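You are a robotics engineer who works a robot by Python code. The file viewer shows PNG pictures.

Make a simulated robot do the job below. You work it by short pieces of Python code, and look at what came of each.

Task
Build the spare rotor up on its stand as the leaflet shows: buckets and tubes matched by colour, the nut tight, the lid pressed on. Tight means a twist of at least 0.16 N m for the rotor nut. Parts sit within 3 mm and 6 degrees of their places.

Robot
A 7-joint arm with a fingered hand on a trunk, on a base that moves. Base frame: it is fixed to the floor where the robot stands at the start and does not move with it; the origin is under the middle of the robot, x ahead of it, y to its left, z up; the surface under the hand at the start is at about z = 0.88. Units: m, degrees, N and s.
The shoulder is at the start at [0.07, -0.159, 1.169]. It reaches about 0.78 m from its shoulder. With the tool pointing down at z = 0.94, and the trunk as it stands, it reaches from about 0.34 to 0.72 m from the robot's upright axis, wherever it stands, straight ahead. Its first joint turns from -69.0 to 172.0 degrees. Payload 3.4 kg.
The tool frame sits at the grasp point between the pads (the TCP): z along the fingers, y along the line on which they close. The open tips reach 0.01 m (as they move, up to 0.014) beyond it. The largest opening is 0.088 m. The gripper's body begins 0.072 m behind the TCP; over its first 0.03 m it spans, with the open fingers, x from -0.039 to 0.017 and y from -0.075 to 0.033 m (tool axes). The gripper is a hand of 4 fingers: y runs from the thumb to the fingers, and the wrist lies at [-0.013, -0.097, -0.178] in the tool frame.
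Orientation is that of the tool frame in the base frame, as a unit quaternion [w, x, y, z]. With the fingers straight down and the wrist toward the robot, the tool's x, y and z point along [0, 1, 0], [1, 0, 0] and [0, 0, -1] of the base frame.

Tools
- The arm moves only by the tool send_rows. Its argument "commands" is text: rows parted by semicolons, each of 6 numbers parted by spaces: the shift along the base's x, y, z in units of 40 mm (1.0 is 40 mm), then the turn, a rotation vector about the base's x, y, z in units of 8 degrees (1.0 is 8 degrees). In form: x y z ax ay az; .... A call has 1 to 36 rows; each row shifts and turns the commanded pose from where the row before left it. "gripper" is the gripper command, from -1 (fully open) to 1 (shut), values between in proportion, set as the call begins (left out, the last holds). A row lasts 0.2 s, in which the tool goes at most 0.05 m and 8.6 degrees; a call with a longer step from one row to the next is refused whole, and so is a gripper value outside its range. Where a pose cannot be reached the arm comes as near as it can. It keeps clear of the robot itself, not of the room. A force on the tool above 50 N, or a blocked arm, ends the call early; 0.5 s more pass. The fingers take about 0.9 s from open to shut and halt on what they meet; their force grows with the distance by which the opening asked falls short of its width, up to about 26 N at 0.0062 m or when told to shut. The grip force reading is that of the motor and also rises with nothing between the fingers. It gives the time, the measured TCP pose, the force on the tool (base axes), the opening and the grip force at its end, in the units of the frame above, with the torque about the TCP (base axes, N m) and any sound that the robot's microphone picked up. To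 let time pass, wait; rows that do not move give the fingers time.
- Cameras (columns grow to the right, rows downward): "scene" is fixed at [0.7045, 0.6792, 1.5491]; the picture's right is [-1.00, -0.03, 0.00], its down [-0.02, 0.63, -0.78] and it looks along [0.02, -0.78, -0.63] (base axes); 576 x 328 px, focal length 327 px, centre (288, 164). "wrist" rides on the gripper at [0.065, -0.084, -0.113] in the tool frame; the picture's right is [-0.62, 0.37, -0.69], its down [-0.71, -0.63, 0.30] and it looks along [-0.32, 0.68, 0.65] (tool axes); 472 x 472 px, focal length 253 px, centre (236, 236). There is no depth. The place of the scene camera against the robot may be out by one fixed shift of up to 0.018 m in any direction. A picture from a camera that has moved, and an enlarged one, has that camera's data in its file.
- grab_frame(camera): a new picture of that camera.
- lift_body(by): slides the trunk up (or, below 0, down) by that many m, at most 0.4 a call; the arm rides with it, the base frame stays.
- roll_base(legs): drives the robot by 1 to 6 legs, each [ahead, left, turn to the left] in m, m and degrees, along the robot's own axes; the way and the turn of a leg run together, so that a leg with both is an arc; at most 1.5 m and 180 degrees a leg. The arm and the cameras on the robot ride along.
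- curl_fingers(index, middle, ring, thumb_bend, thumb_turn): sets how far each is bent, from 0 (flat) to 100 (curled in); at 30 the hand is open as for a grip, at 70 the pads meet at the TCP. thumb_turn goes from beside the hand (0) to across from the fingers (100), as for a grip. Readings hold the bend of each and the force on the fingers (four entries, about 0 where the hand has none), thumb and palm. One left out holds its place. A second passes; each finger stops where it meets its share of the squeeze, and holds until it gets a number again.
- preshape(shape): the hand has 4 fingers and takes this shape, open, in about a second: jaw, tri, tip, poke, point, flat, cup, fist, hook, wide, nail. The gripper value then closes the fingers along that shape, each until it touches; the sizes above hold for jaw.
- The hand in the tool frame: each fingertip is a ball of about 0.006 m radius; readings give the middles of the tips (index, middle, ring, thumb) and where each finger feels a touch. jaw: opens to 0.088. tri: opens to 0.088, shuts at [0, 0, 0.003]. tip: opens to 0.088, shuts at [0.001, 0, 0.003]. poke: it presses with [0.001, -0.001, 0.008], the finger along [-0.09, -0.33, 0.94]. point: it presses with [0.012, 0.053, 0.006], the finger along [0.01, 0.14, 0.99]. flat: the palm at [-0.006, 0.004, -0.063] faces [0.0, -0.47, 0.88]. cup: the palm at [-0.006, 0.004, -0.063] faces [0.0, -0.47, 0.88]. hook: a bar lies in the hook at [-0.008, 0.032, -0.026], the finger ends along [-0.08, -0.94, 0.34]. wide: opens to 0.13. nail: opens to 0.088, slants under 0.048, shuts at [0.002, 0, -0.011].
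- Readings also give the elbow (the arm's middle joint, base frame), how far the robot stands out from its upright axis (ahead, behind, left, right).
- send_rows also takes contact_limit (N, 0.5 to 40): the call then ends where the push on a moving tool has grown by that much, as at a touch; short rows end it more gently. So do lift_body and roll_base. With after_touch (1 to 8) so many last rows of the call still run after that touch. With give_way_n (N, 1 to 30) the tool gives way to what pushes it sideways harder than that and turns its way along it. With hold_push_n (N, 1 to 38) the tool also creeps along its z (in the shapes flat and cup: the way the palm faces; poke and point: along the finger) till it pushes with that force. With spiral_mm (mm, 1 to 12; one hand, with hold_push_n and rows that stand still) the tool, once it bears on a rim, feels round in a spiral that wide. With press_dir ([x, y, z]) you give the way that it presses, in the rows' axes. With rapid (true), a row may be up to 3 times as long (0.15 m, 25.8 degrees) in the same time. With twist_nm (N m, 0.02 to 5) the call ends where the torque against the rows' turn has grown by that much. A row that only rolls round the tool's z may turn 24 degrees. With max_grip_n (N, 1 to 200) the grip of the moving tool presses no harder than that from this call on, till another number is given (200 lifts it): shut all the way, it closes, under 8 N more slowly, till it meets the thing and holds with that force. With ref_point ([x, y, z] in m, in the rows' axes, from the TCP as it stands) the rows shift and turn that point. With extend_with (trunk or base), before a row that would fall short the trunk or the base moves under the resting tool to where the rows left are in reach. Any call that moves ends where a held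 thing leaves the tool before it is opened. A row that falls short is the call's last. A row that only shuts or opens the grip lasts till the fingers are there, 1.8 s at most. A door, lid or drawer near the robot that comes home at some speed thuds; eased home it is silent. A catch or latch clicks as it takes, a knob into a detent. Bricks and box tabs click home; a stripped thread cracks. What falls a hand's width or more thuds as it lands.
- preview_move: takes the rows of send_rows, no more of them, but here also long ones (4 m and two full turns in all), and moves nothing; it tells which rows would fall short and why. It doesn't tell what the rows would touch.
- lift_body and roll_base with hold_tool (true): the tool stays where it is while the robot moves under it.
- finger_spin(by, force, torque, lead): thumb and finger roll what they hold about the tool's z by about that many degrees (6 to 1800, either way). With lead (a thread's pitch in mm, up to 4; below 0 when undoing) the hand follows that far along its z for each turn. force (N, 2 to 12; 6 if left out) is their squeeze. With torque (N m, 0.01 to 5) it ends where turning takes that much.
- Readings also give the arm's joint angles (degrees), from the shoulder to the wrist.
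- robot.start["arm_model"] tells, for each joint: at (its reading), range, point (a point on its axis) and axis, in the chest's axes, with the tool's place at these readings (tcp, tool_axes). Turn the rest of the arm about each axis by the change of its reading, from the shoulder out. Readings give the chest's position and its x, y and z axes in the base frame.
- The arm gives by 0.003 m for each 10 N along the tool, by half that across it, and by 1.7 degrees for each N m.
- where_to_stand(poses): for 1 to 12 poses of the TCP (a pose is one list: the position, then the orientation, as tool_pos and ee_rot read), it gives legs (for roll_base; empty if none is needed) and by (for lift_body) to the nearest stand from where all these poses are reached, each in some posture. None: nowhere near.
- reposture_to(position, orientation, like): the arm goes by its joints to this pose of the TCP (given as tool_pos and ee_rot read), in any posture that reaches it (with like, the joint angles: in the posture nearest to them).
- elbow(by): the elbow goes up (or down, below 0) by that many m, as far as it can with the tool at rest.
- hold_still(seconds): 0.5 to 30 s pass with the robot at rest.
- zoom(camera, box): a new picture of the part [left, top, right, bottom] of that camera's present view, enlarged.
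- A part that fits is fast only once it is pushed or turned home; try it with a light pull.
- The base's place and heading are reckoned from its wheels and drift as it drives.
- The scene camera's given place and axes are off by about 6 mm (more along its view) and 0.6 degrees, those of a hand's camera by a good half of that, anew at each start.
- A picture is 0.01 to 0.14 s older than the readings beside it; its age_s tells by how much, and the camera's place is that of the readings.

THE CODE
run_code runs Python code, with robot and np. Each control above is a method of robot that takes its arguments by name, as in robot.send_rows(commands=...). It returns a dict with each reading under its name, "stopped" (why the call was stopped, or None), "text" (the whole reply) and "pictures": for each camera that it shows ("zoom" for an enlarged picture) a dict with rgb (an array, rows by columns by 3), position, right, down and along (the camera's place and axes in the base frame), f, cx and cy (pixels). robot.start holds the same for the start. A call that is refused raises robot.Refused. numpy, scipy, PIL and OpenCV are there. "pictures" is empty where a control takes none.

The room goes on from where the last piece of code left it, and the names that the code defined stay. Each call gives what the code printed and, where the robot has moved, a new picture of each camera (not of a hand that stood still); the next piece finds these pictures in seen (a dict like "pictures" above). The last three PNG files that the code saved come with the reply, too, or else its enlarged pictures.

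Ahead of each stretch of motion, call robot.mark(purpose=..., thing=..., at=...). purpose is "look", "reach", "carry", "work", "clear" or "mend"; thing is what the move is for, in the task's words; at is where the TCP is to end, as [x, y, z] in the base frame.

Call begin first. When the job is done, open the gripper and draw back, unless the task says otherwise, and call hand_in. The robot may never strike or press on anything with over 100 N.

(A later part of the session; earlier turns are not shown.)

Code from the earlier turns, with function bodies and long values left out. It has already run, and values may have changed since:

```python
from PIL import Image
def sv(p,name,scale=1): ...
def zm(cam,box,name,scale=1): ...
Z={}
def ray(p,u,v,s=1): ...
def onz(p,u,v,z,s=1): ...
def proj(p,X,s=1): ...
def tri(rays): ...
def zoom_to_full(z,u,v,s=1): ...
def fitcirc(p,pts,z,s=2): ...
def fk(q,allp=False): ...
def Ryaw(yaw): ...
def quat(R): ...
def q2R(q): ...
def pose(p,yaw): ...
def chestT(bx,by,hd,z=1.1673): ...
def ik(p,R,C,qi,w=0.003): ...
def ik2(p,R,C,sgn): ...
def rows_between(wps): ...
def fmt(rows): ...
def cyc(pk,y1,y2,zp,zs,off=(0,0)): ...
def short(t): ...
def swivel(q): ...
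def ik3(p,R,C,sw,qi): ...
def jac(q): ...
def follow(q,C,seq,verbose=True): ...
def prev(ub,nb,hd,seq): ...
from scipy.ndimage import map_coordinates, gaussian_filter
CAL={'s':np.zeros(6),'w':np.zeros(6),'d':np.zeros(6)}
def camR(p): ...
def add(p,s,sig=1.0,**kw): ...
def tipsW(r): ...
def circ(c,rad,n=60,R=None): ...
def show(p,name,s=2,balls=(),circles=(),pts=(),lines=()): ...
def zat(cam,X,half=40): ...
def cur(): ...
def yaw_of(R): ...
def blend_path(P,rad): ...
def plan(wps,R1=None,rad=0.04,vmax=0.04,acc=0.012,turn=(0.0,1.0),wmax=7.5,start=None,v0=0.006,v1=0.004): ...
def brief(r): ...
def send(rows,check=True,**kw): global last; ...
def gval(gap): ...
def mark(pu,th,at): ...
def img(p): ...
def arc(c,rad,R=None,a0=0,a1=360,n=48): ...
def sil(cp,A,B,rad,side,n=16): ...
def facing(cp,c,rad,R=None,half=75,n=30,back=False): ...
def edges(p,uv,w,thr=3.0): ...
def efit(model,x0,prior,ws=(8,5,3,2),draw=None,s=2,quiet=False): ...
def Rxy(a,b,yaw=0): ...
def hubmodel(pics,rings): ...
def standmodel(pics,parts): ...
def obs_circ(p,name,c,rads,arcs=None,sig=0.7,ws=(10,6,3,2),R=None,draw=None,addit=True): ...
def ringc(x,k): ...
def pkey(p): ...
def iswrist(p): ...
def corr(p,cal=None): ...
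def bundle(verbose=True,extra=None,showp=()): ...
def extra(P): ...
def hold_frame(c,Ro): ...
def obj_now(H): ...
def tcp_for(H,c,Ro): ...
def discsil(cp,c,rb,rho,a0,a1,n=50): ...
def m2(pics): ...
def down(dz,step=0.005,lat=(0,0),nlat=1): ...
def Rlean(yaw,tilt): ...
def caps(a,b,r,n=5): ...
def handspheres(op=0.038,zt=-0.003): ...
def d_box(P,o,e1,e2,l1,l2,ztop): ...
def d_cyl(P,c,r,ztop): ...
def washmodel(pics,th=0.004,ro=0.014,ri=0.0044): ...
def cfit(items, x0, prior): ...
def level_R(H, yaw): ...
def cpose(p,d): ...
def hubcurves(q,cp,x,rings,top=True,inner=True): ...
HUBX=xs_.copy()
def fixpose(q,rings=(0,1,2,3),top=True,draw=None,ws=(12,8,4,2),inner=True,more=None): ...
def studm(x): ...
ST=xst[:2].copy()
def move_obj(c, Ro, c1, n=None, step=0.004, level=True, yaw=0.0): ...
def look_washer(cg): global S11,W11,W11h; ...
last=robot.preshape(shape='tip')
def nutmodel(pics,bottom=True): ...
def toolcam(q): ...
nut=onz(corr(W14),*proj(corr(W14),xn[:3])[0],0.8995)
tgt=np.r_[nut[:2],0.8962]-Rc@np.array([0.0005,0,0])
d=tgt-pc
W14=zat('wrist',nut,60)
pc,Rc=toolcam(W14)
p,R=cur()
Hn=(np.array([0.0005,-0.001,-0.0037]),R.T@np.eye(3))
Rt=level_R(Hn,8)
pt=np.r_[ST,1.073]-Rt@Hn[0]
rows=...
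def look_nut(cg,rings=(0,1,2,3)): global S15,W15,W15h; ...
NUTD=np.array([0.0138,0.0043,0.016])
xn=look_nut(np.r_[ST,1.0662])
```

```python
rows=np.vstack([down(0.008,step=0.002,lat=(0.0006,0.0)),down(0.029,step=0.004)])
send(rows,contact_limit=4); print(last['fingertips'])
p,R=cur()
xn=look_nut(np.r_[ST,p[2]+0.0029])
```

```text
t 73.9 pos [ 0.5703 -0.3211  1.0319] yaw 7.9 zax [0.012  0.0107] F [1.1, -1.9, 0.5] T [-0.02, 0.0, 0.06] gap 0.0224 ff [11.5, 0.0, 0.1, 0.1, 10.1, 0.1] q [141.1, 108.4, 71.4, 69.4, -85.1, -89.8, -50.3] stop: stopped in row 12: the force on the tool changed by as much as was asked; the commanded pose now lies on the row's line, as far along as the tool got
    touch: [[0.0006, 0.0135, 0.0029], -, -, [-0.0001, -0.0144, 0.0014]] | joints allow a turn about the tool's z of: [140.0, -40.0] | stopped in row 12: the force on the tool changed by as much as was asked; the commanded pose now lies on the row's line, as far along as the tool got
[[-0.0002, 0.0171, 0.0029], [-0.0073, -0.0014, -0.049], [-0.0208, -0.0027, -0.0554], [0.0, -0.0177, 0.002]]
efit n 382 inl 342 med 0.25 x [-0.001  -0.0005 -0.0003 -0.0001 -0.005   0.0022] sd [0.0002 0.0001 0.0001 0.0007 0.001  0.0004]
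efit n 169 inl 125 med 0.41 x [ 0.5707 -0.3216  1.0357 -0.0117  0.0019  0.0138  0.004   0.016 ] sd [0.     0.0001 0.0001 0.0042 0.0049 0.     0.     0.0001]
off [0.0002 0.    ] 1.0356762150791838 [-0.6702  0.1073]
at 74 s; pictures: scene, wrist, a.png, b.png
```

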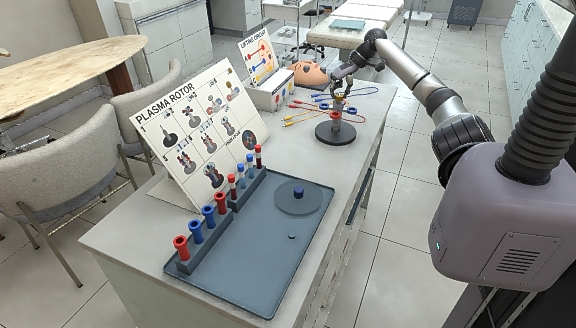

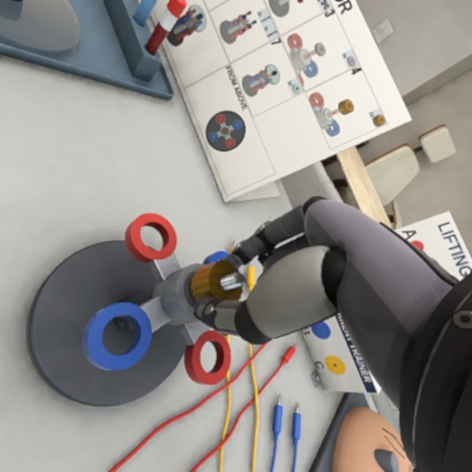

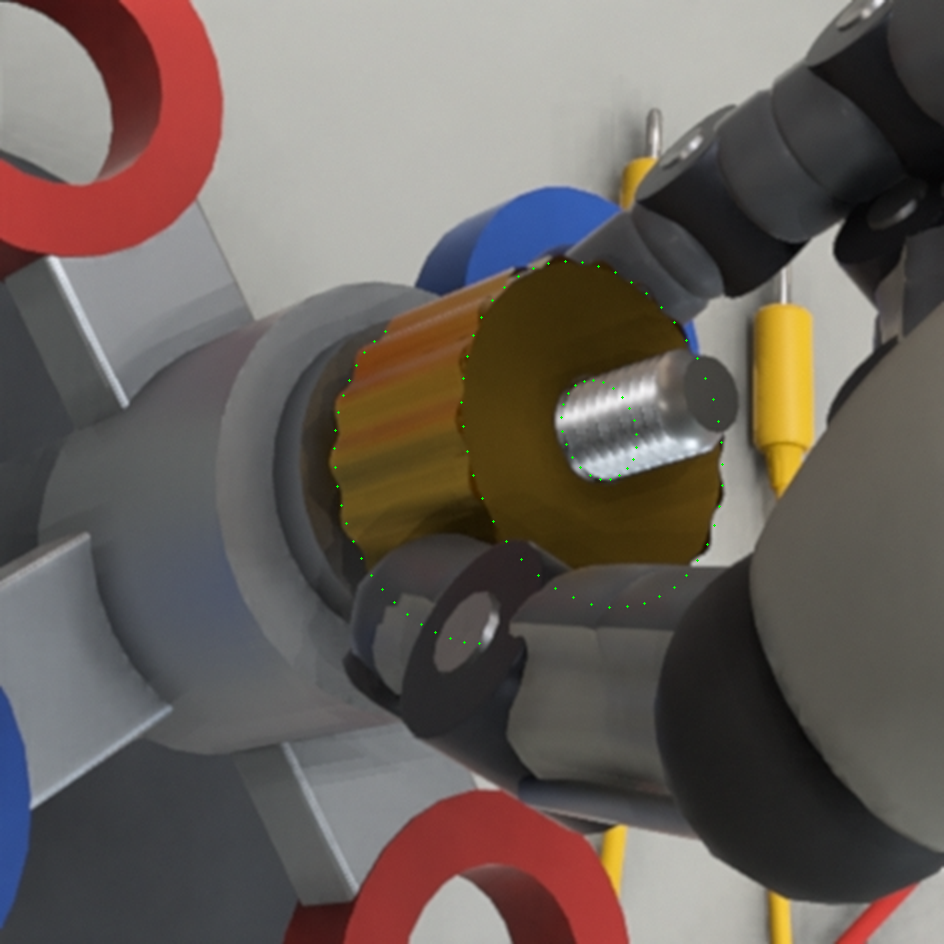

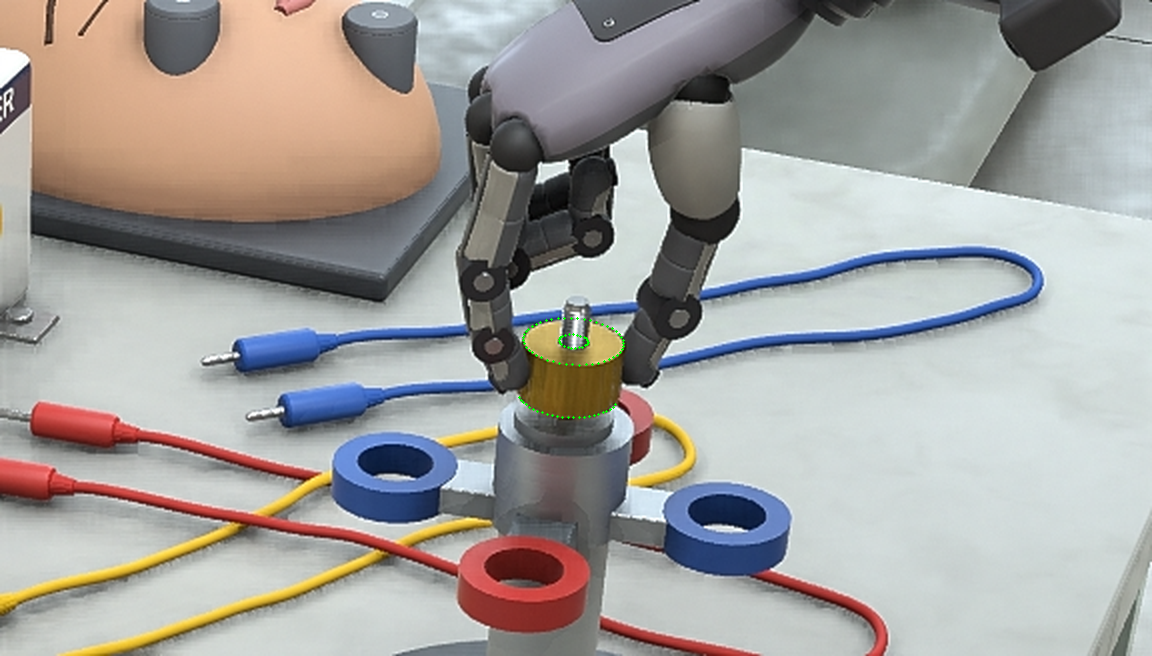

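```python
mark('work','rotor nut',[*ST,1.027])
last=robot.finger_spin(by=720,force=6,torque=0.22,lead=1.25); brief(last); print(last['fingertips'])
p,R=cur()
xn=look_nut(np.r_[ST,1.0332])
```

```text
t 110.0 pos [ 0.5698 -0.3206  1.0321] yaw 7.9 zax [0.012  0.0107] F [-0.6, 0.0, 0.9] T [0.01, -0.02, 0.0] gap 0.0267 ff [0.1, 0.0, 0.0, 0.0, 0.0, 0.0] q [141.0, 108.7, 71.2, 69.5, -85.1, -89.5, -50.4] stop: None
    fingers rolled: 723.0 | strokes: 18
[[0.0047, 0.0204, 0.0038], [-0.0073, -0.002, -0.0431], [-0.0207, -0.0049, -0.0503], [-0.0051, -0.0211, 0.0028]]
efit n 383 inl 328 med 0.24 x [-0.0018  0.0005 -0.0002  0.001  -0.0043  0.0019] sd [0.0001 0.0001 0.0001 0.0007 0.0009 0.0004]
efit n 184 inl 125 med 0.40 x [ 0.5709 -0.3216  1.0324 -0.0247 -0.0246  0.0137  0.0043  0.0181] sd [0.0001 0.     0.0001 0.0041 0.0045 0.     0.     0.0001]
off [ 0.0004 -0.    ] 1.0324354820558197 [-1.4144 -1.4123]
at 110 s; pictures: scene, wrist, a.png, b.png
```

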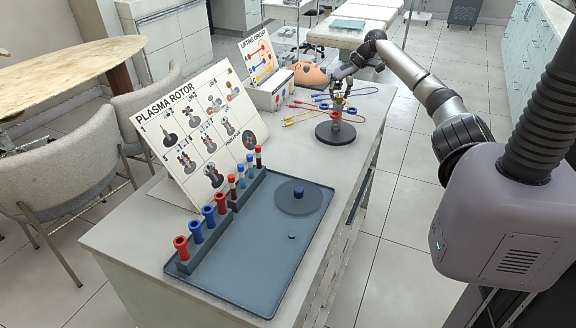

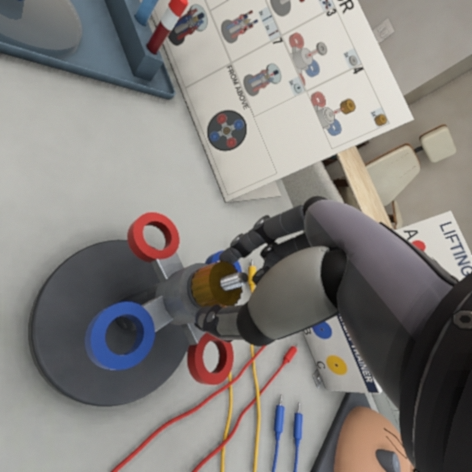

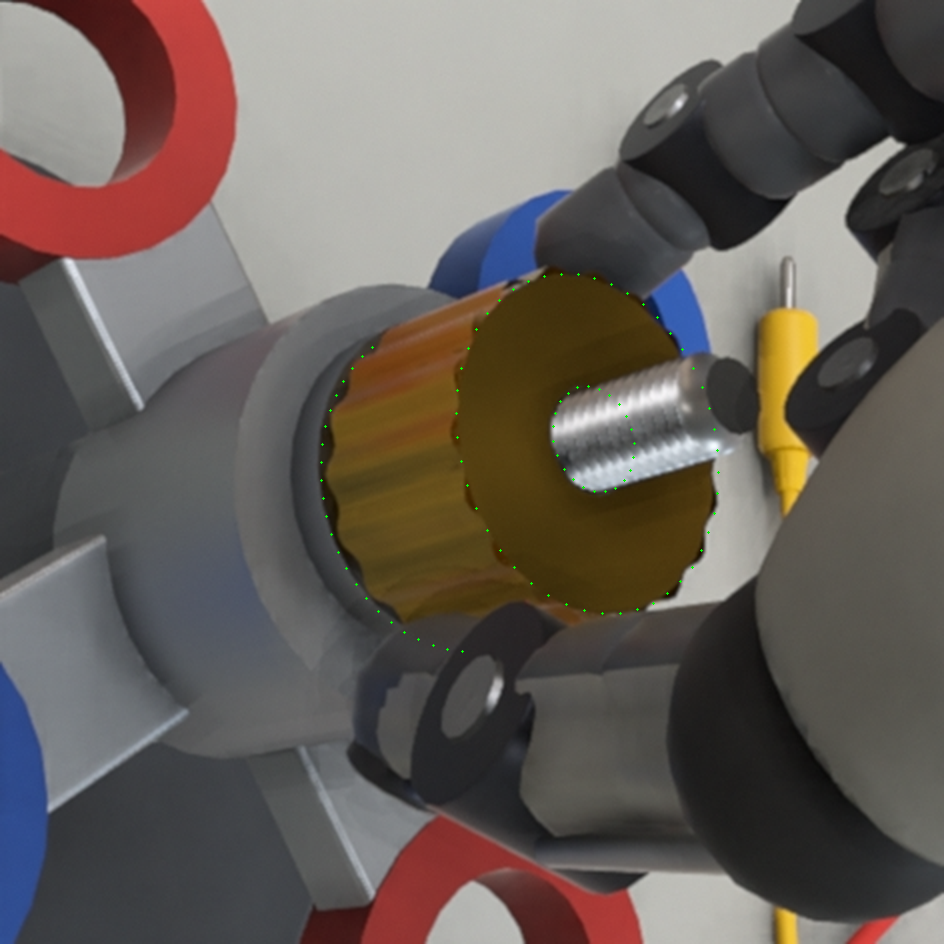

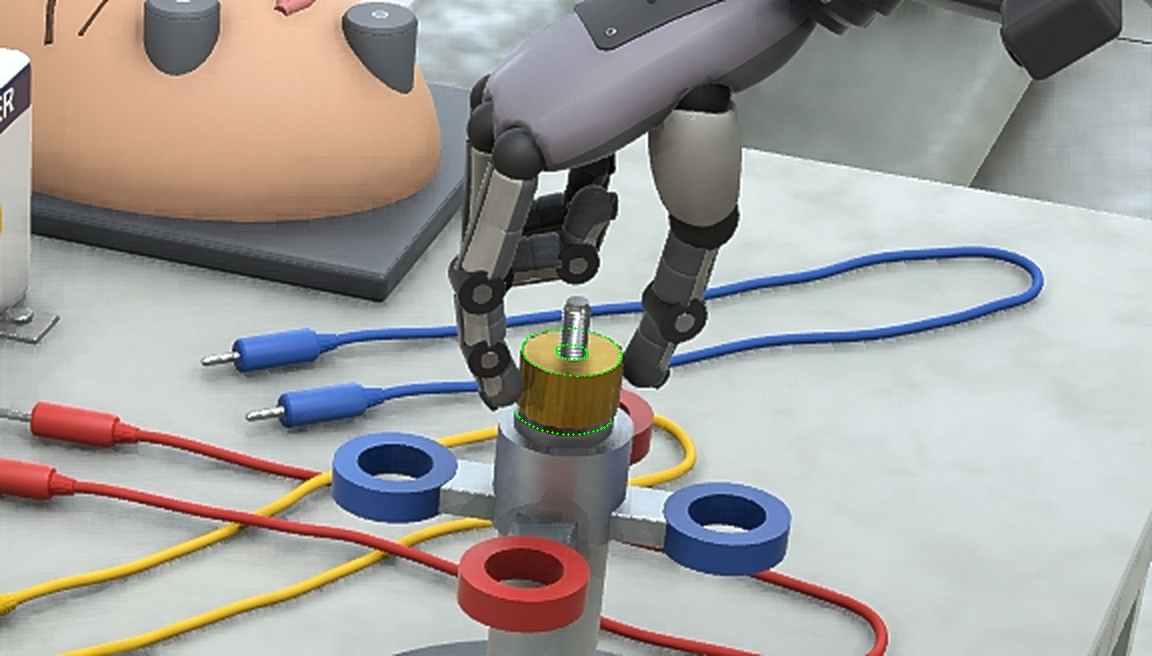

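```python
send(down(0.0025),check=False)
last=robot.finger_spin(by=900,force=8,torque=0.22,lead=1.5); brief(last); print(last['fingertips'])
p,R=cur()
xn=look_nut(np.r_[ST,1.0305])
```

```text
t 110.8 pos [ 0.57   -0.3202  1.0289] yaw 7.9 zax [0.012  0.0107] F [0.2, -1.4, 0.8] T [0.03, -0.02, -0.03] gap 0.0293 ff [0.1, 1.6, 0.0, 0.0, 0.0, 0.0] q [140.9, 108.9, 70.9, 69.7, -85.0, -89.1, -50.5] stop: None
    touch: [-, [-0.0045, 0.0008, -0.0222], -, -] | joints allow a turn about the tool's z of: [140.0, -40.0]
t 168.1 pos [ 0.5696 -0.3203  1.0254] yaw 7.9 zax [0.0101 0.0177] F [0.5, -2.5, 1.4] T [0.1, 0.04, 0.01] gap 0.0289 ff [0.0, 3.0, 0.0, 0.0, 0.0, 0.0] q [140.9, 109.0, 70.6, 69.5, -84.7, -88.9, -50.7] stop: None
    mean force: [0.77, -1.04, 0.39] | touch: [-, [-0.0023, 0.0026, -0.0238], -, -] | fingers rolled: 897.0 | strokes: 28
[[0.0076, 0.0205, 0.0022], [-0.0071, -0.0029, -0.0396], [-0.0215, -0.0061, -0.0462], [-0.0077, -0.0208, 0.0033]]
efit n 367 inl 327 med 0.25 x [-0.0006 -0.0015  0.0006 -0.0001 -0.0036  0.0007] sd [0.0001 0.0001 0.0001 0.0007 0.0009 0.0004]
efit n 189 inl 142 med 0.33 x [ 0.571  -0.3216  1.0306  0.0029 -0.0073  0.0139  0.004   0.0163] sd [0.0001 0.     0.0001 0.0035 0.0034 0.     0.     0.0001]
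off [ 0.0004 -0.0001] 1.0305602379036147 [ 0.1684 -0.4155]
at 168 s; pictures: scene, wrist, a.png, b.png
```

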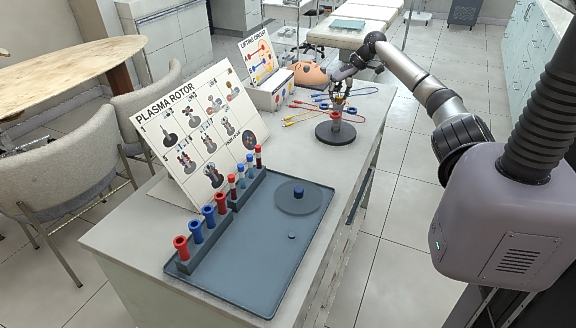

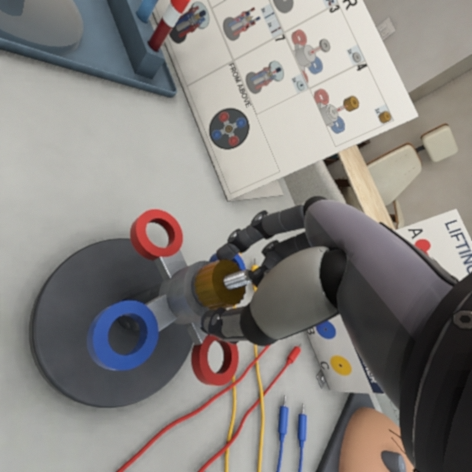

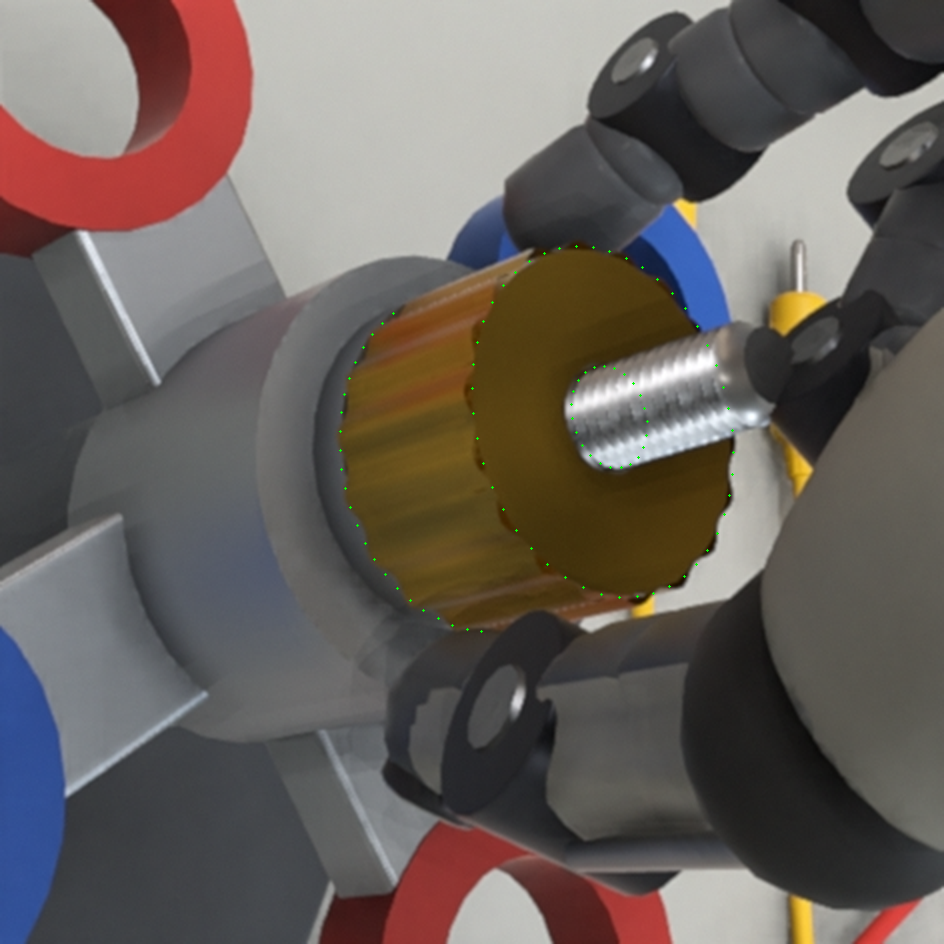

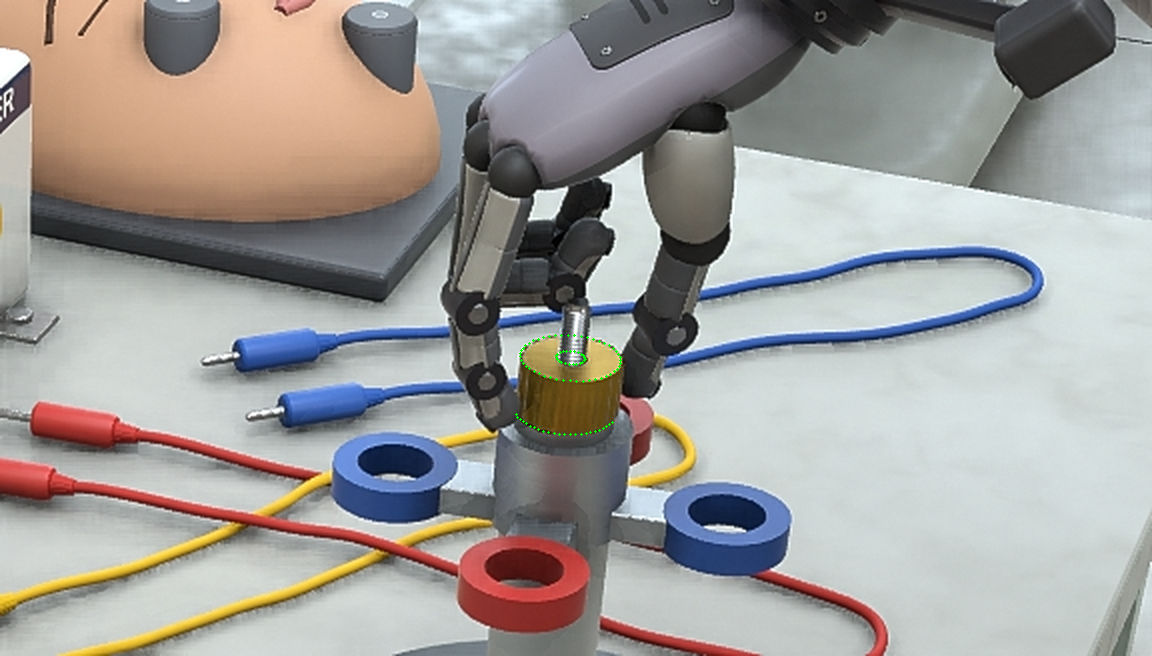

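```python
pc,Rc=toolcam(W15)
# nut in the tool frame, without the per-pose correction
k=pkey(W15); d=CAL['p'][k]; cpc=corr(W15); cp0=cpose(W15,np.zeros(6))
def Rof(c): return np.array([c['right'],c['down'],c['along']]).T
Xraw=cp0['position']+Rof(cp0)@Rof(cpc).T@(np.r_[ST,1.0305]-cpc['position']); off=Rc.T@(Xraw-pc); print('nut top in tool',off)
d=Rc@(off-np.array([0.0003,-0.0003,-0.0035])); print(d)
send([np.r_[d/0.04,0,0,0]]+[np.zeros(6)]*5,gripper=1.0,max_grip_n=24,check=False); print(last['fingertips'],last['grip_force'])
```

```text
nut top in tool [-0.0008  0.0003 -0.0056]
[ 0.0007 -0.001   0.0021]
t 169.9 pos [ 0.5691 -0.3207  1.0266] yaw 7.9 zax [0.0103 0.0149] F [-2.6, 1.3, 0.1] T [0.02, 0.05, 0.04] gap 0.0213 ff [16.9, 0.0, 0.0, 0.0, 18.6, 0.0] q [140.9, 108.8, 70.5, 69.2, -84.6, -89.0, -51.0] stop: None
    mean force: [-1.1, -0.29, -0.06] | touch: [[-0.0009, 0.0151, 0.0028], -, -, [-0.0011, -0.0137, 0.0028]] | joints allow a turn about the tool's z of: [140.0, -40.0]
[[-0.0001, 0.0168, 0.0029], [-0.007, -0.0027, -0.0486], [-0.0211, -0.0051, -0.0542], [-0.0007, -0.0172, 0.0023]] 13.1
at 170 s; pictures: scene, wrist
```

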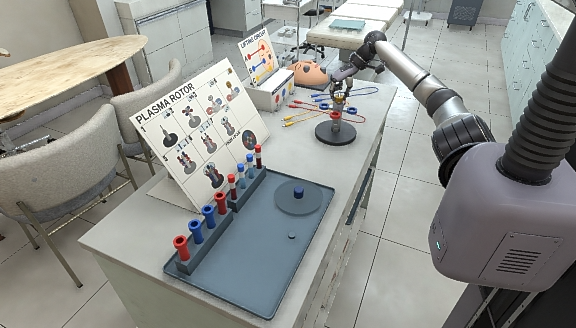

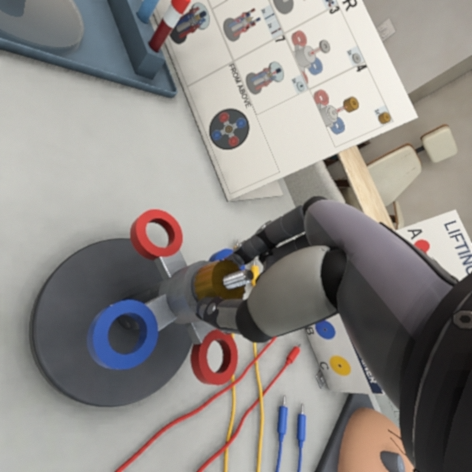

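```python
Sa=zat('scene',np.r_[ST,1.02],27.4); Wa=zat('wrist',np.r_[ST,1.02],62)
rows=np.tile([0.0,0,0,0,0,-2.5/8],(24,1)); rows[0,0]=-0.0005/0.04
send(rows,twist_nm=0.22); print(last['fingertips'],last['grip_force'])
Sb=zat('scene',np.r_[ST,1.02],27.4); Wb=zat('wrist',np.r_[ST,1.02],62)
Image.fromarray(np.hstack([Sa['rgb'][100:260,200:380],Sb['rgb'][100:260,200:380]]).astype(np.uint8)).resize((1440,640),Image.LANCZOS).save('a.png')
Image.fromarray(np.hstack([Wa['rgb'],Wb['rgb']]).astype(np.uint8)).resize((1416,708),Image.LANCZOS).save('b.png')
```

```text
t 176.3 pos [ 0.5723 -0.3284  1.0268] yaw -51.1 zax [ 0.0242 -0.0084] F [3.6, -8.0, -3.4] T [-0.04, 0.0, -0.02] gap 0.0039 ff [14.5, 0.0, 0.0, 0.0, 0.0, 0.0] q [133.7, 118.1, 74.3, 98.0, -120.8, -79.4, 20.9] stop: stopped in row 24: the held thing left the tool; the commanded pose is now the measured one
    touch: [[0.0021, 0.0014, -0.0016], -, -, -] | joints allow a turn about the tool's z of: [90.0, -100.0] | stopped in row 24: the held thing left the tool; the commanded pose is now the measured one
[[0.0031, -0.0001, 0.0], [-0.0079, 0.0008, -0.047], [-0.0214, -0.0036, -0.055], [-0.0045, 0.0095, -0.0057]] 23.7
at 176 s; pictures: scene, wrist, a.png, b.png
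```

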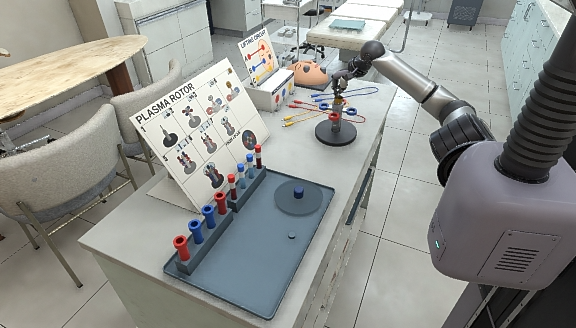

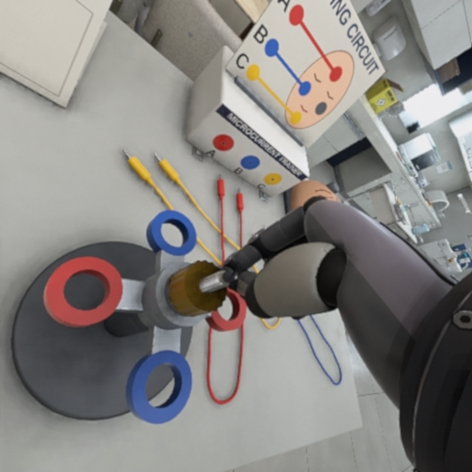

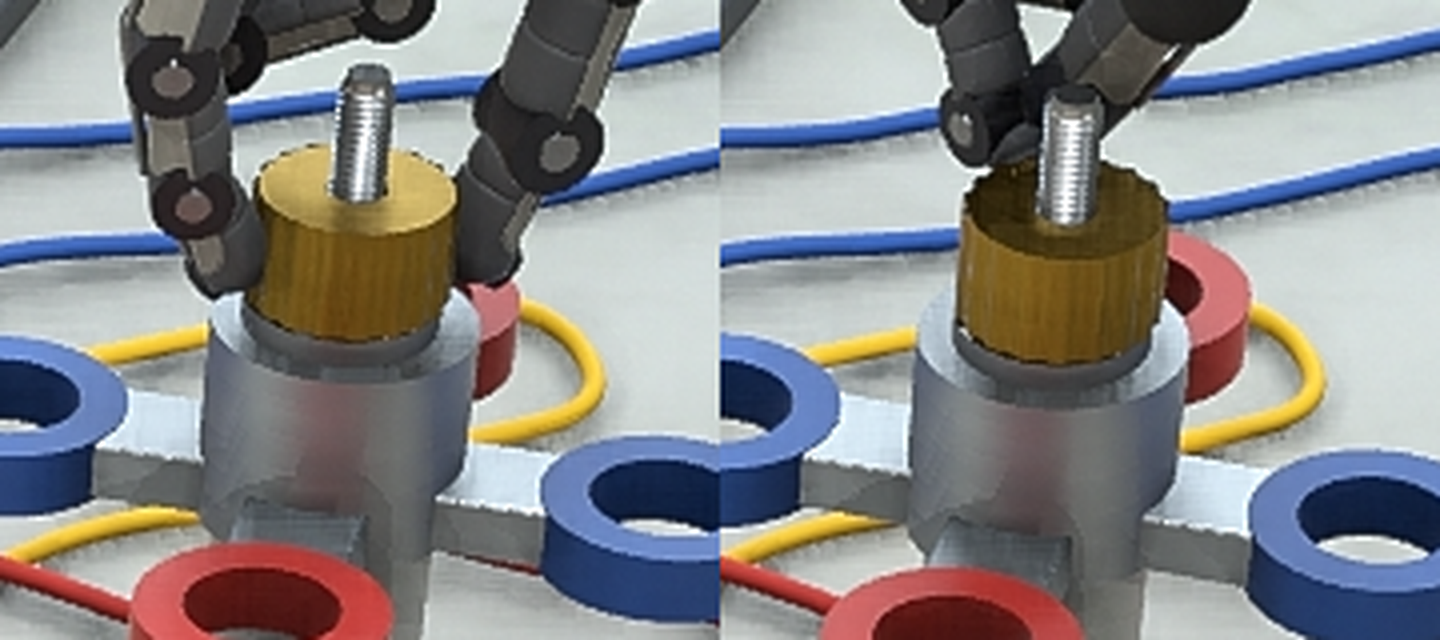

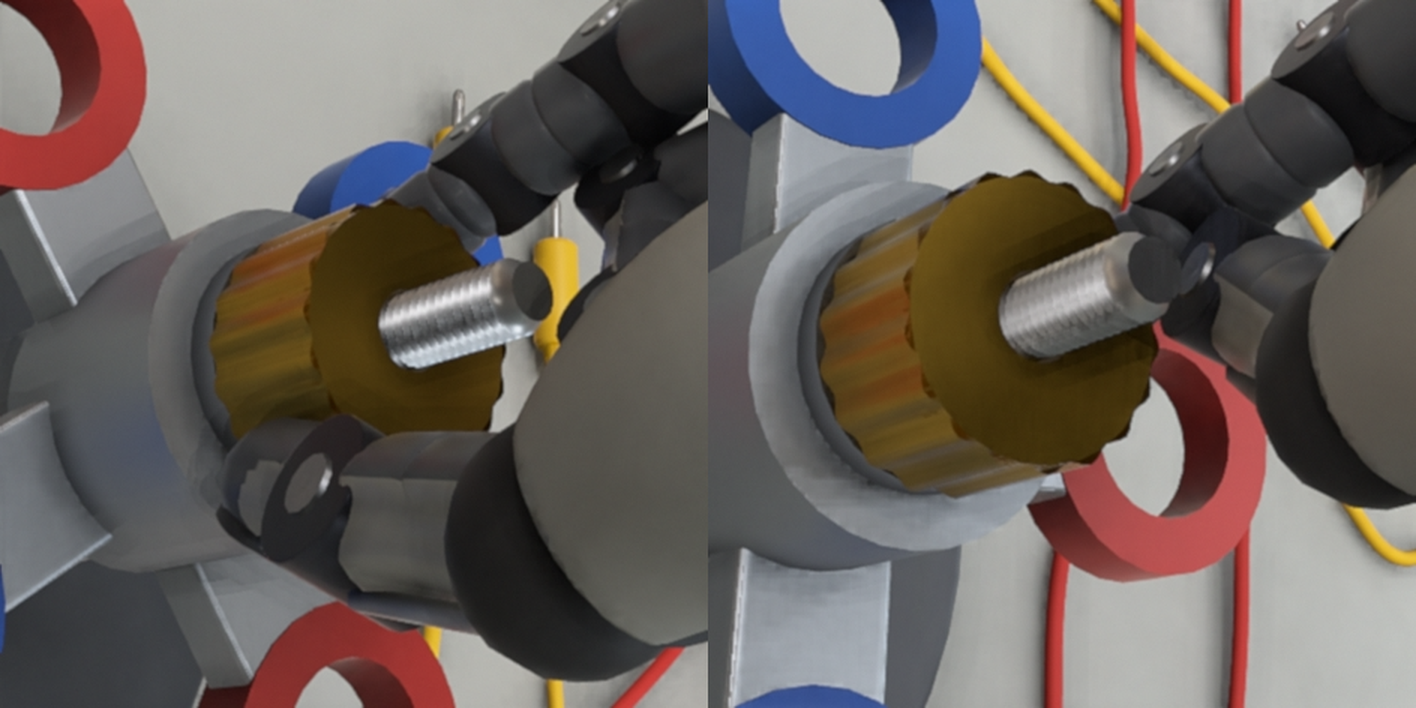

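```python
p,R=cur()
mark('mend','rotor nut',[p[0]+0.008,p[1]-0.016,1.065])
dirn=np.array([3.6,-8.0,0]); dirn/=np.linalg.norm(dirn); print(R.T@dirn)
rows=np.vstack([np.tile(np.r_[dirn*0.002/0.04,0,0,0],(8,1))])
send(rows); print(last['fingertips'])
Sb=zat('scene',np.r_[ST,0.97],36); sv(Sb,'a.png',2)
xs_=efit(lambda x:hubcurves(Sb,corr(Sb),x,(0,1,3),top=False),HUBX,[.003,.005,.0001,.02,.02,.1],ws=(12,8,6,3,2)); print(xs_[:3]-HUBX[:3],np.degrees(xs_[3:6]))
```

```text
[-0.2534  0.9672  0.0176]
t 178.4 pos [ 0.5799 -0.3395  1.0276] yaw -51.0 zax [ 0.0261 -0.0077] F [1.8, -3.9, -1.3] T [0.01, -0.01, -0.03] gap 0.0039 ff [5.6, 0.1, 0.0, 0.1, 0.0, 0.0] q [133.8, 115.5, 73.2, 93.4, -119.8, -77.5, 19.5] stop: None
    touch: [[0.0019, -0.0042, -0.0033], -, -, -] | joints allow a turn about the tool's z of: [140.0, -90.0]
[[0.0024, -0.0038, -0.0022], [-0.0079, 0.0008, -0.047], [-0.0214, -0.0036, -0.055], [-0.0026, 0.0105, -0.0051]]
efit n 282 inl 265 med 0.04 x [ 0.5705 -0.3189  1.0102  0.0042  0.0011  1.2341] sd [0.0001 0.0002 0.0001 0.0013 0.0013 0.0019]
[ 0.      0.0025 -0.    ] [ 0.2422  0.0645 70.707 ]
at 178 s; pictures: scene, wrist, a.png
```

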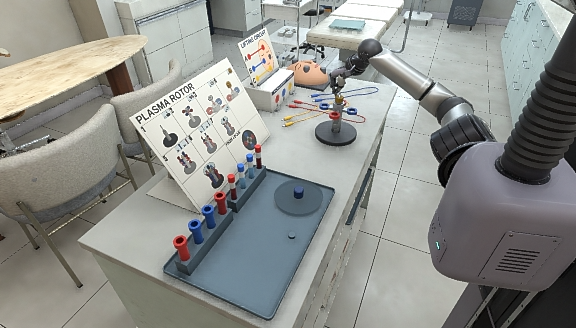

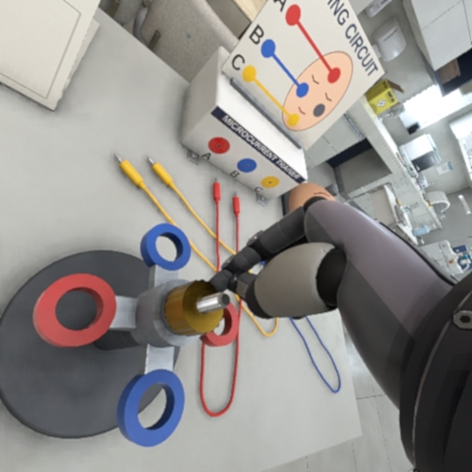

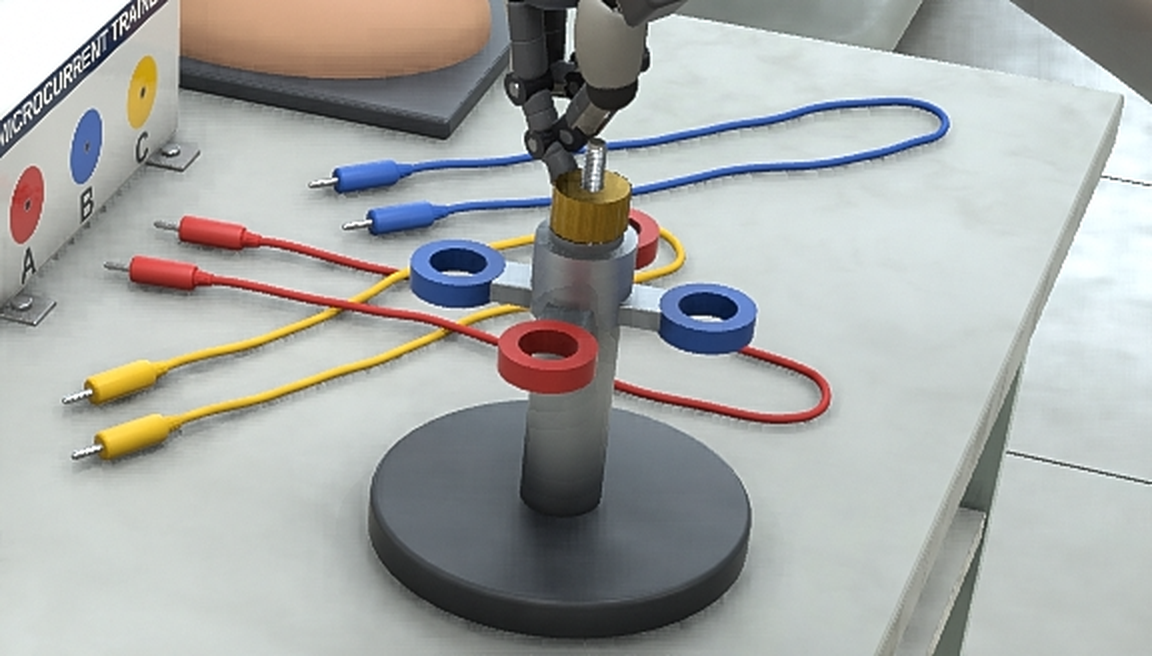

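```python
HUBX=xs_.copy(); HUBX[3:5]=0; ST=HUBX[:2].copy()
p,R=cur()
rows=plan([p+dirn*0.014+[0,0,0.002],p+dirn*0.014+[0,0,0.045],np.r_[ST,1.075]],10,rad=[0.008,0.008],vmax=0.02,turn=(0.45,1.0),wmax=8,v0=0.003); print(len(rows))
send(rows)
last=robot.preshape(shape='tri'); brief(last); print(last['fingertips'])
def refit_hub(rings_s=(0,1,3),rings_w=(0,1,2,3),top=True,draw=True,ws=(10,6,3,2)):
    global HUBX,ST,Sh,Wh
    Sh=zat('scene',np.r_[ST,1.0],27.4); Wh=zat('wrist',np.r_[ST,0.995],100)
    x=efit(lambda x:hubcurves(Sh,corr(Sh),x,rings_s,top=False),HUBX,[.003,.005,.00001,.0001,.0001,.1],ws=ws,draw=[(Sh,'b.png')] if draw else None)
    print('hub moved',x[:3]-HUBX[:3],'yaw',np.degrees(x[5])); x[2]=1.0102; x[3:5]=0; HUBX=x; ST=x[:2].copy()
    return fixpose(Wh,rings_w,top=top,draw='a.png' if draw else None)
refit_hub()
```

```text
11
t 181.1 pos [ 0.5681 -0.3182  1.0752] yaw 10.0 zax [0.0067 0.0048] F [-0.4, -0.9, 0.3] T [-0.02, 0.02, 0.0] gap 0.0 ff [0.0, 0.0, 0.1, 0.0, 0.0, 0.0] q [137.6, 104.2, 78.7, 67.2, -84.2, -94.9, -50.4] stop: None
    joints allow a turn about the tool's z of: [130.0, -40.0]
t 182.1 pos [ 0.5681 -0.3182  1.0753] yaw 9.8 zax [0.0054 0.0033] F [0.5, 0.4, -0.1] T [0.01, -0.01, 0.01] gap 0.0799 ff [0.0, 0.0, 0.0, 0.1, 0.0, 0.0] q [137.6, 104.2, 78.7, 67.2, -84.3, -94.9, -50.3] stop: None
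[[0.0062, 0.0445, 0.0048], [-0.0068, 0.0462, 0.0036], [-0.0211, -0.006, -0.0476], [-0.0005, -0.0474, 0.0024]]
efit n 286 inl 275 med 0.22 x [ 0.5705 -0.3189  1.0102  0.      0.      1.2369] sd [0.     0.0001 0.     0.0001 0.0001 0.001 ]
hub moved [-0.  0. -0.] yaw 70.8668721841861
efit n 383 inl 341 med 0.24 x [-0.0015 -0.0003  0.0001  0.0028 -0.0056  0.0039] sd [0.0002 0.0002 0.0002 0.0011 0.0011 0.0005]
at 183 s; pictures: scene, wrist, b.png, a.png
```

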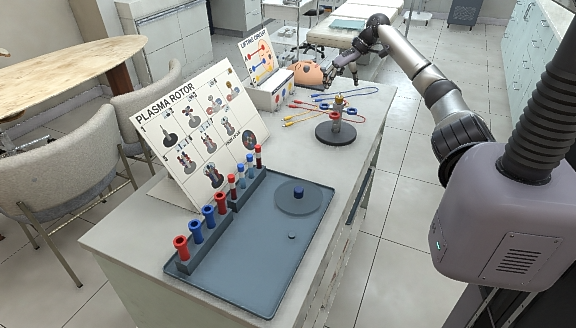

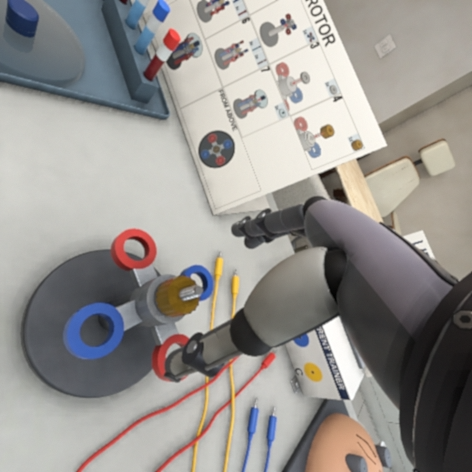

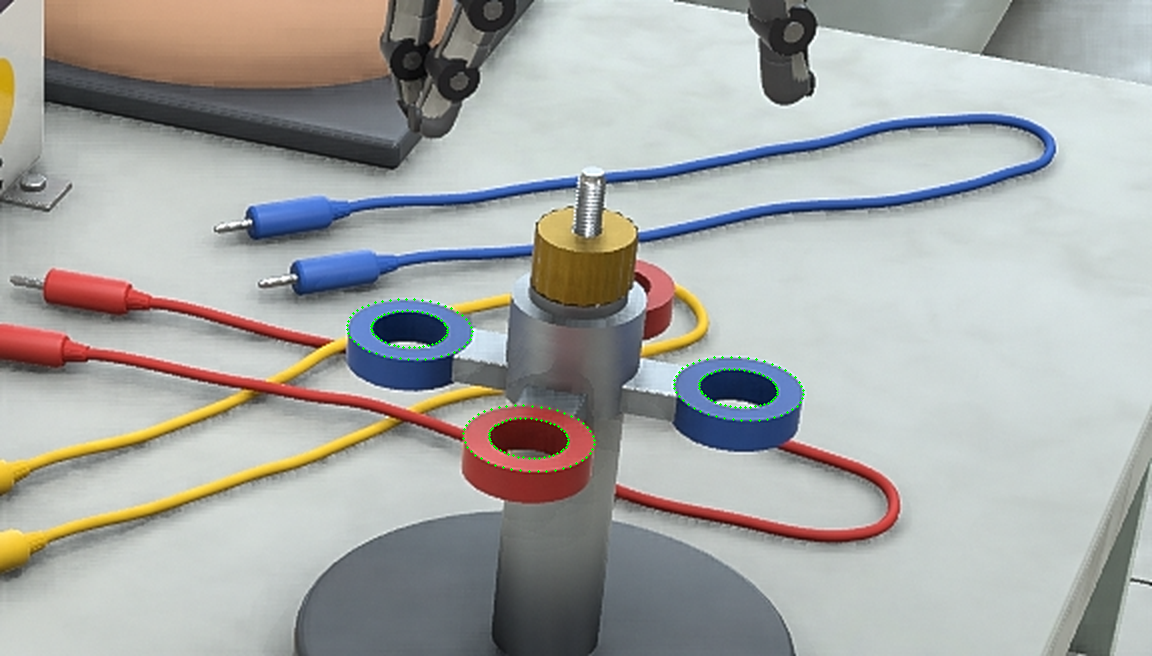

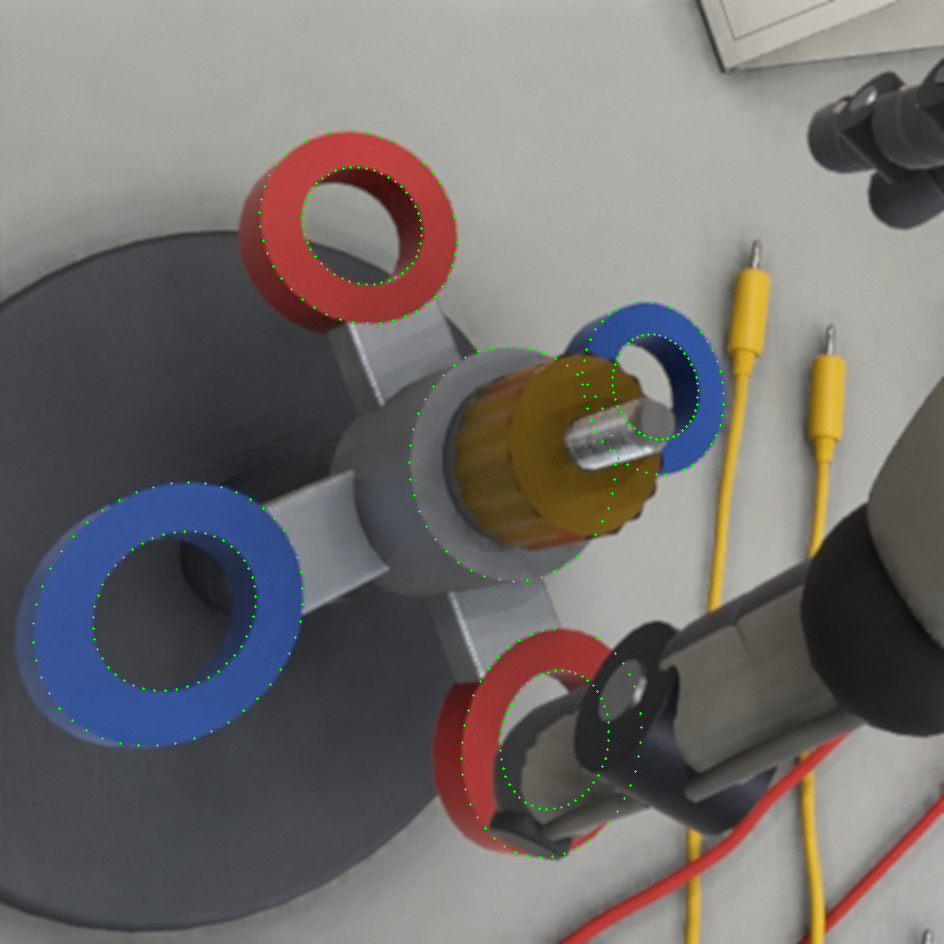

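```python
def true_tool(q):
    # tool pose in the frame of the fitted rotor, from a wrist picture whose pose was fixed on the hub
    pc,Rc=toolcam(q); cpc=corr(q); cp0=cpose(q,np.zeros(6)); D=Rof(cpc)@Rof(cp0).T
    return cpc['position']+D@(pc-cp0['position']),D@Rc
def rel_rows(p0,R0,p1,R1,**kw):
    return plan([p1],R1,start=(p0,R0),**kw)
pt_,Rt_=true_tool(Wh); print(pt_,Rt_[:,2])
Rg=Ryaw(10); tgt=np.r_[ST,1.0305]-Rg@np.array([-0.0005,-0.001,-0.0037])
mark('reach','rotor nut',tgt)
send(rel_rows(pt_,Rt_,tgt,Rg,vmax=0.018),gripper=gval(0.044))
Wh=zat('wrist',np.r_[ST,0.995],110); fixpose(Wh,top=False)
pt_,Rt_=true_tool(Wh); off=Rt_.T@(np.r_[ST,1.0305]-pt_); print('nut in tool',off,Rt_[:,2],last['fingertips'])
```

```text
[ 0.568  -0.3187  1.0745] [ 0.011   0.0064 -0.9999]
t 184.7 pos [ 0.5716 -0.3187  1.027 ] yaw 10.0 zax [-0.0123 -0.0053] F [-0.4, 0.5, -0.3] T [0.0, 0.03, 0.04] gap 0.0399 ff [0.0, 0.1, 0.0, 0.0, 0.0, 0.1] q [139.3, 107.9, 70.7, 69.8, -84.3, -89.2, -51.9] stop: None
    joints allow a turn about the tool's z of: [140.0, -40.0]
efit n 346 inl 310 med 0.23 x [-0.0008 -0.0005 -0.0002  0.0005 -0.0069  0.0022] sd [0.0002 0.0001 0.0002 0.0008 0.0012 0.0004]
nut in tool [-0.0006 -0.0017 -0.0036] [-0.0076 -0.0016 -1.    ] [[0.0072, 0.0283, 0.0024], [-0.0082, 0.0255, 0.0031], [-0.0211, -0.0065, -0.0476], [-0.0004, -0.0238, 0.0016]]
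at 185 s; pictures: scene, wrist, 318_zoom.png
```

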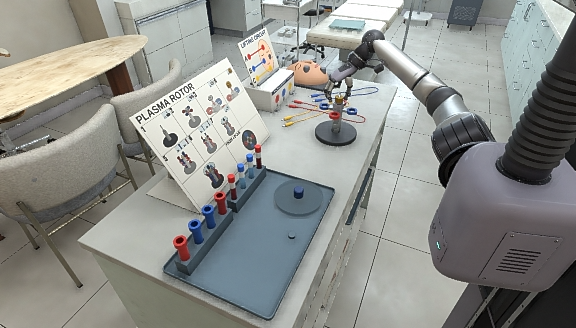

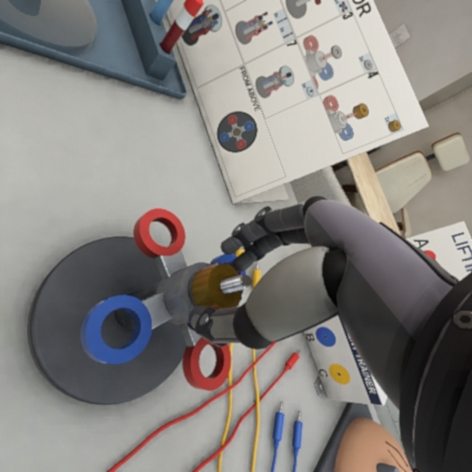

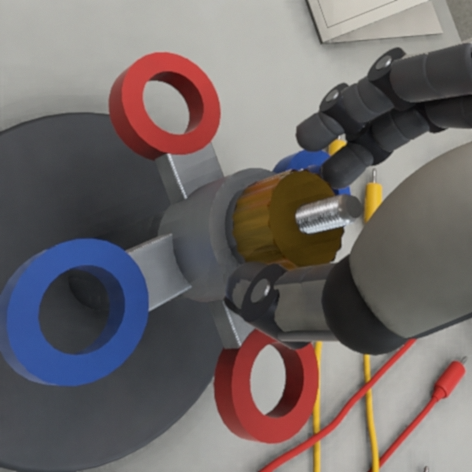

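```python
mark('work','rotor nut',tgt)
send(np.zeros((7,6)),gripper=1.0,max_grip_n=200,check=False); print(last['fingertips'],last['grip_force'])
def unwrap_nut(name=None):
    q=zat('wrist',np.r_[ST,1.022],45); qh=zat('wrist',np.r_[ST,0.995],110); 
    import io,contextlib
    with contextlib.redirect_stdout(io.StringIO()):
        S=zat('scene',np.r_[ST,1.0],27.4)
        x=efit(lambda x:hubcurves(S,corr(S),x,(0,1,3),top=False),HUBX,[.003,.005,.00001,.0001,.0001,.1],ws=(8,5,3,2))
        old=HUBX.copy(); HUBX[:]=x; fixpose(qh,top=False)
    cp=corr(q); a=np.radians(np.arange(60,250,0.25)); z=np.linspace(1.0335,1.012,90)
    X=np.stack([x[0]+0.0140*np.cos(a)[None,:]+0*z[:,None],x[1]+0.0140*np.sin(a)[None,:]+0*z[:,None],z[:,None]+0*a[None,:]],-1).reshape(-1,3)
    uv=proj(cp,X)-0.5; I=np.stack([map_coordinates(np.asarray(q['rgb'])[...,c].astype(float),[uv[:,1],uv[:,0]],order=1) for c in range(3)],-1).reshape(len(z),len(a),3)
    print('hub',x[:2],'yaw %.2f'%np.degrees(x[5]))
    return np.clip(I*1.6,0,255).astype(np.uint8)
STRIPS=[unwrap_nut()]
def turn(deg,step=2.5,tw=0.22,tail=0):
    n=int(round(abs(deg)/step)); p,R=cur(); ref=R@np.array([-0.0006,-0.0015,0])
    rows=np.tile([0.0,0,0,0,0,-deg/n/8],(n,1))
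    send(rows,twist_nm=tw,ref_point=[float(v) for v in ref],check=False); print(last['fingertips'],last['grip_force'])
    STRIPS.append(unwrap_nut()); Image.fromarray(np.vstack(STRIPS[-6:])).resize((1520,180*len(STRIPS[-6:]))).save('a.png')
turn(15)
```

```text
t 187.0 pos [ 0.5719 -0.3185  1.0273] yaw 10.0 zax [-0.0123 -0.0053] F [0.0, 1.1, -0.4] T [0.02, -0.03, 0.02] gap 0.0168 ff [8.9, 9.2, 0.1, 0.0, 18.0, 0.1] q [139.3, 107.9, 70.8, 69.8, -84.3, -89.2, -52.0] stop: None
    mean force: [0.24, 0.32, -0.03] | touch: [[0.0061, 0.0097, 0.0032], [-0.0059, 0.0105, 0.0034], -, [0.0, -0.0172, 0.0025]] | joints allow a turn about the tool's z of: [140.0, -40.0]
[[0.0083, 0.0118, 0.0031], [-0.0081, 0.0125, 0.003], [-0.0208, -0.0068, -0.0534], [0.0003, -0.0203, 0.0017]] 17.5
hub [ 0.5705 -0.319 ] yaw 70.86
t 188.6 pos [ 0.5728 -0.3189  1.0291] yaw -4.6 zax [-0.0101 -0.0038] F [2.4, -0.9, 0.9] T [0.03, -0.03, 0.1] gap 0.015 ff [14.7, 14.6, 0.0, 0.1, 26.1, 0.1] q [137.3, 112.5, 73.9, 79.0, -91.8, -83.7, -35.3] stop: None
    touch: [[0.0046, 0.0104, 0.0033], [-0.0018, 0.011, 0.0041], -, [-0.0025, -0.0176, 0.0017]] | joints allow a turn about the tool's z of: [130.0, -60.0]
[[0.0064, 0.0118, 0.0023], [-0.0046, 0.0138, 0.0038], [-0.0214, -0.0038, -0.0553], [-0.0032, -0.0204, 0.0024]] 26.0
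hub [ 0.5705 -0.319 ] yaw 70.86
at 189 s; pictures: scene, wrist, a.png
```

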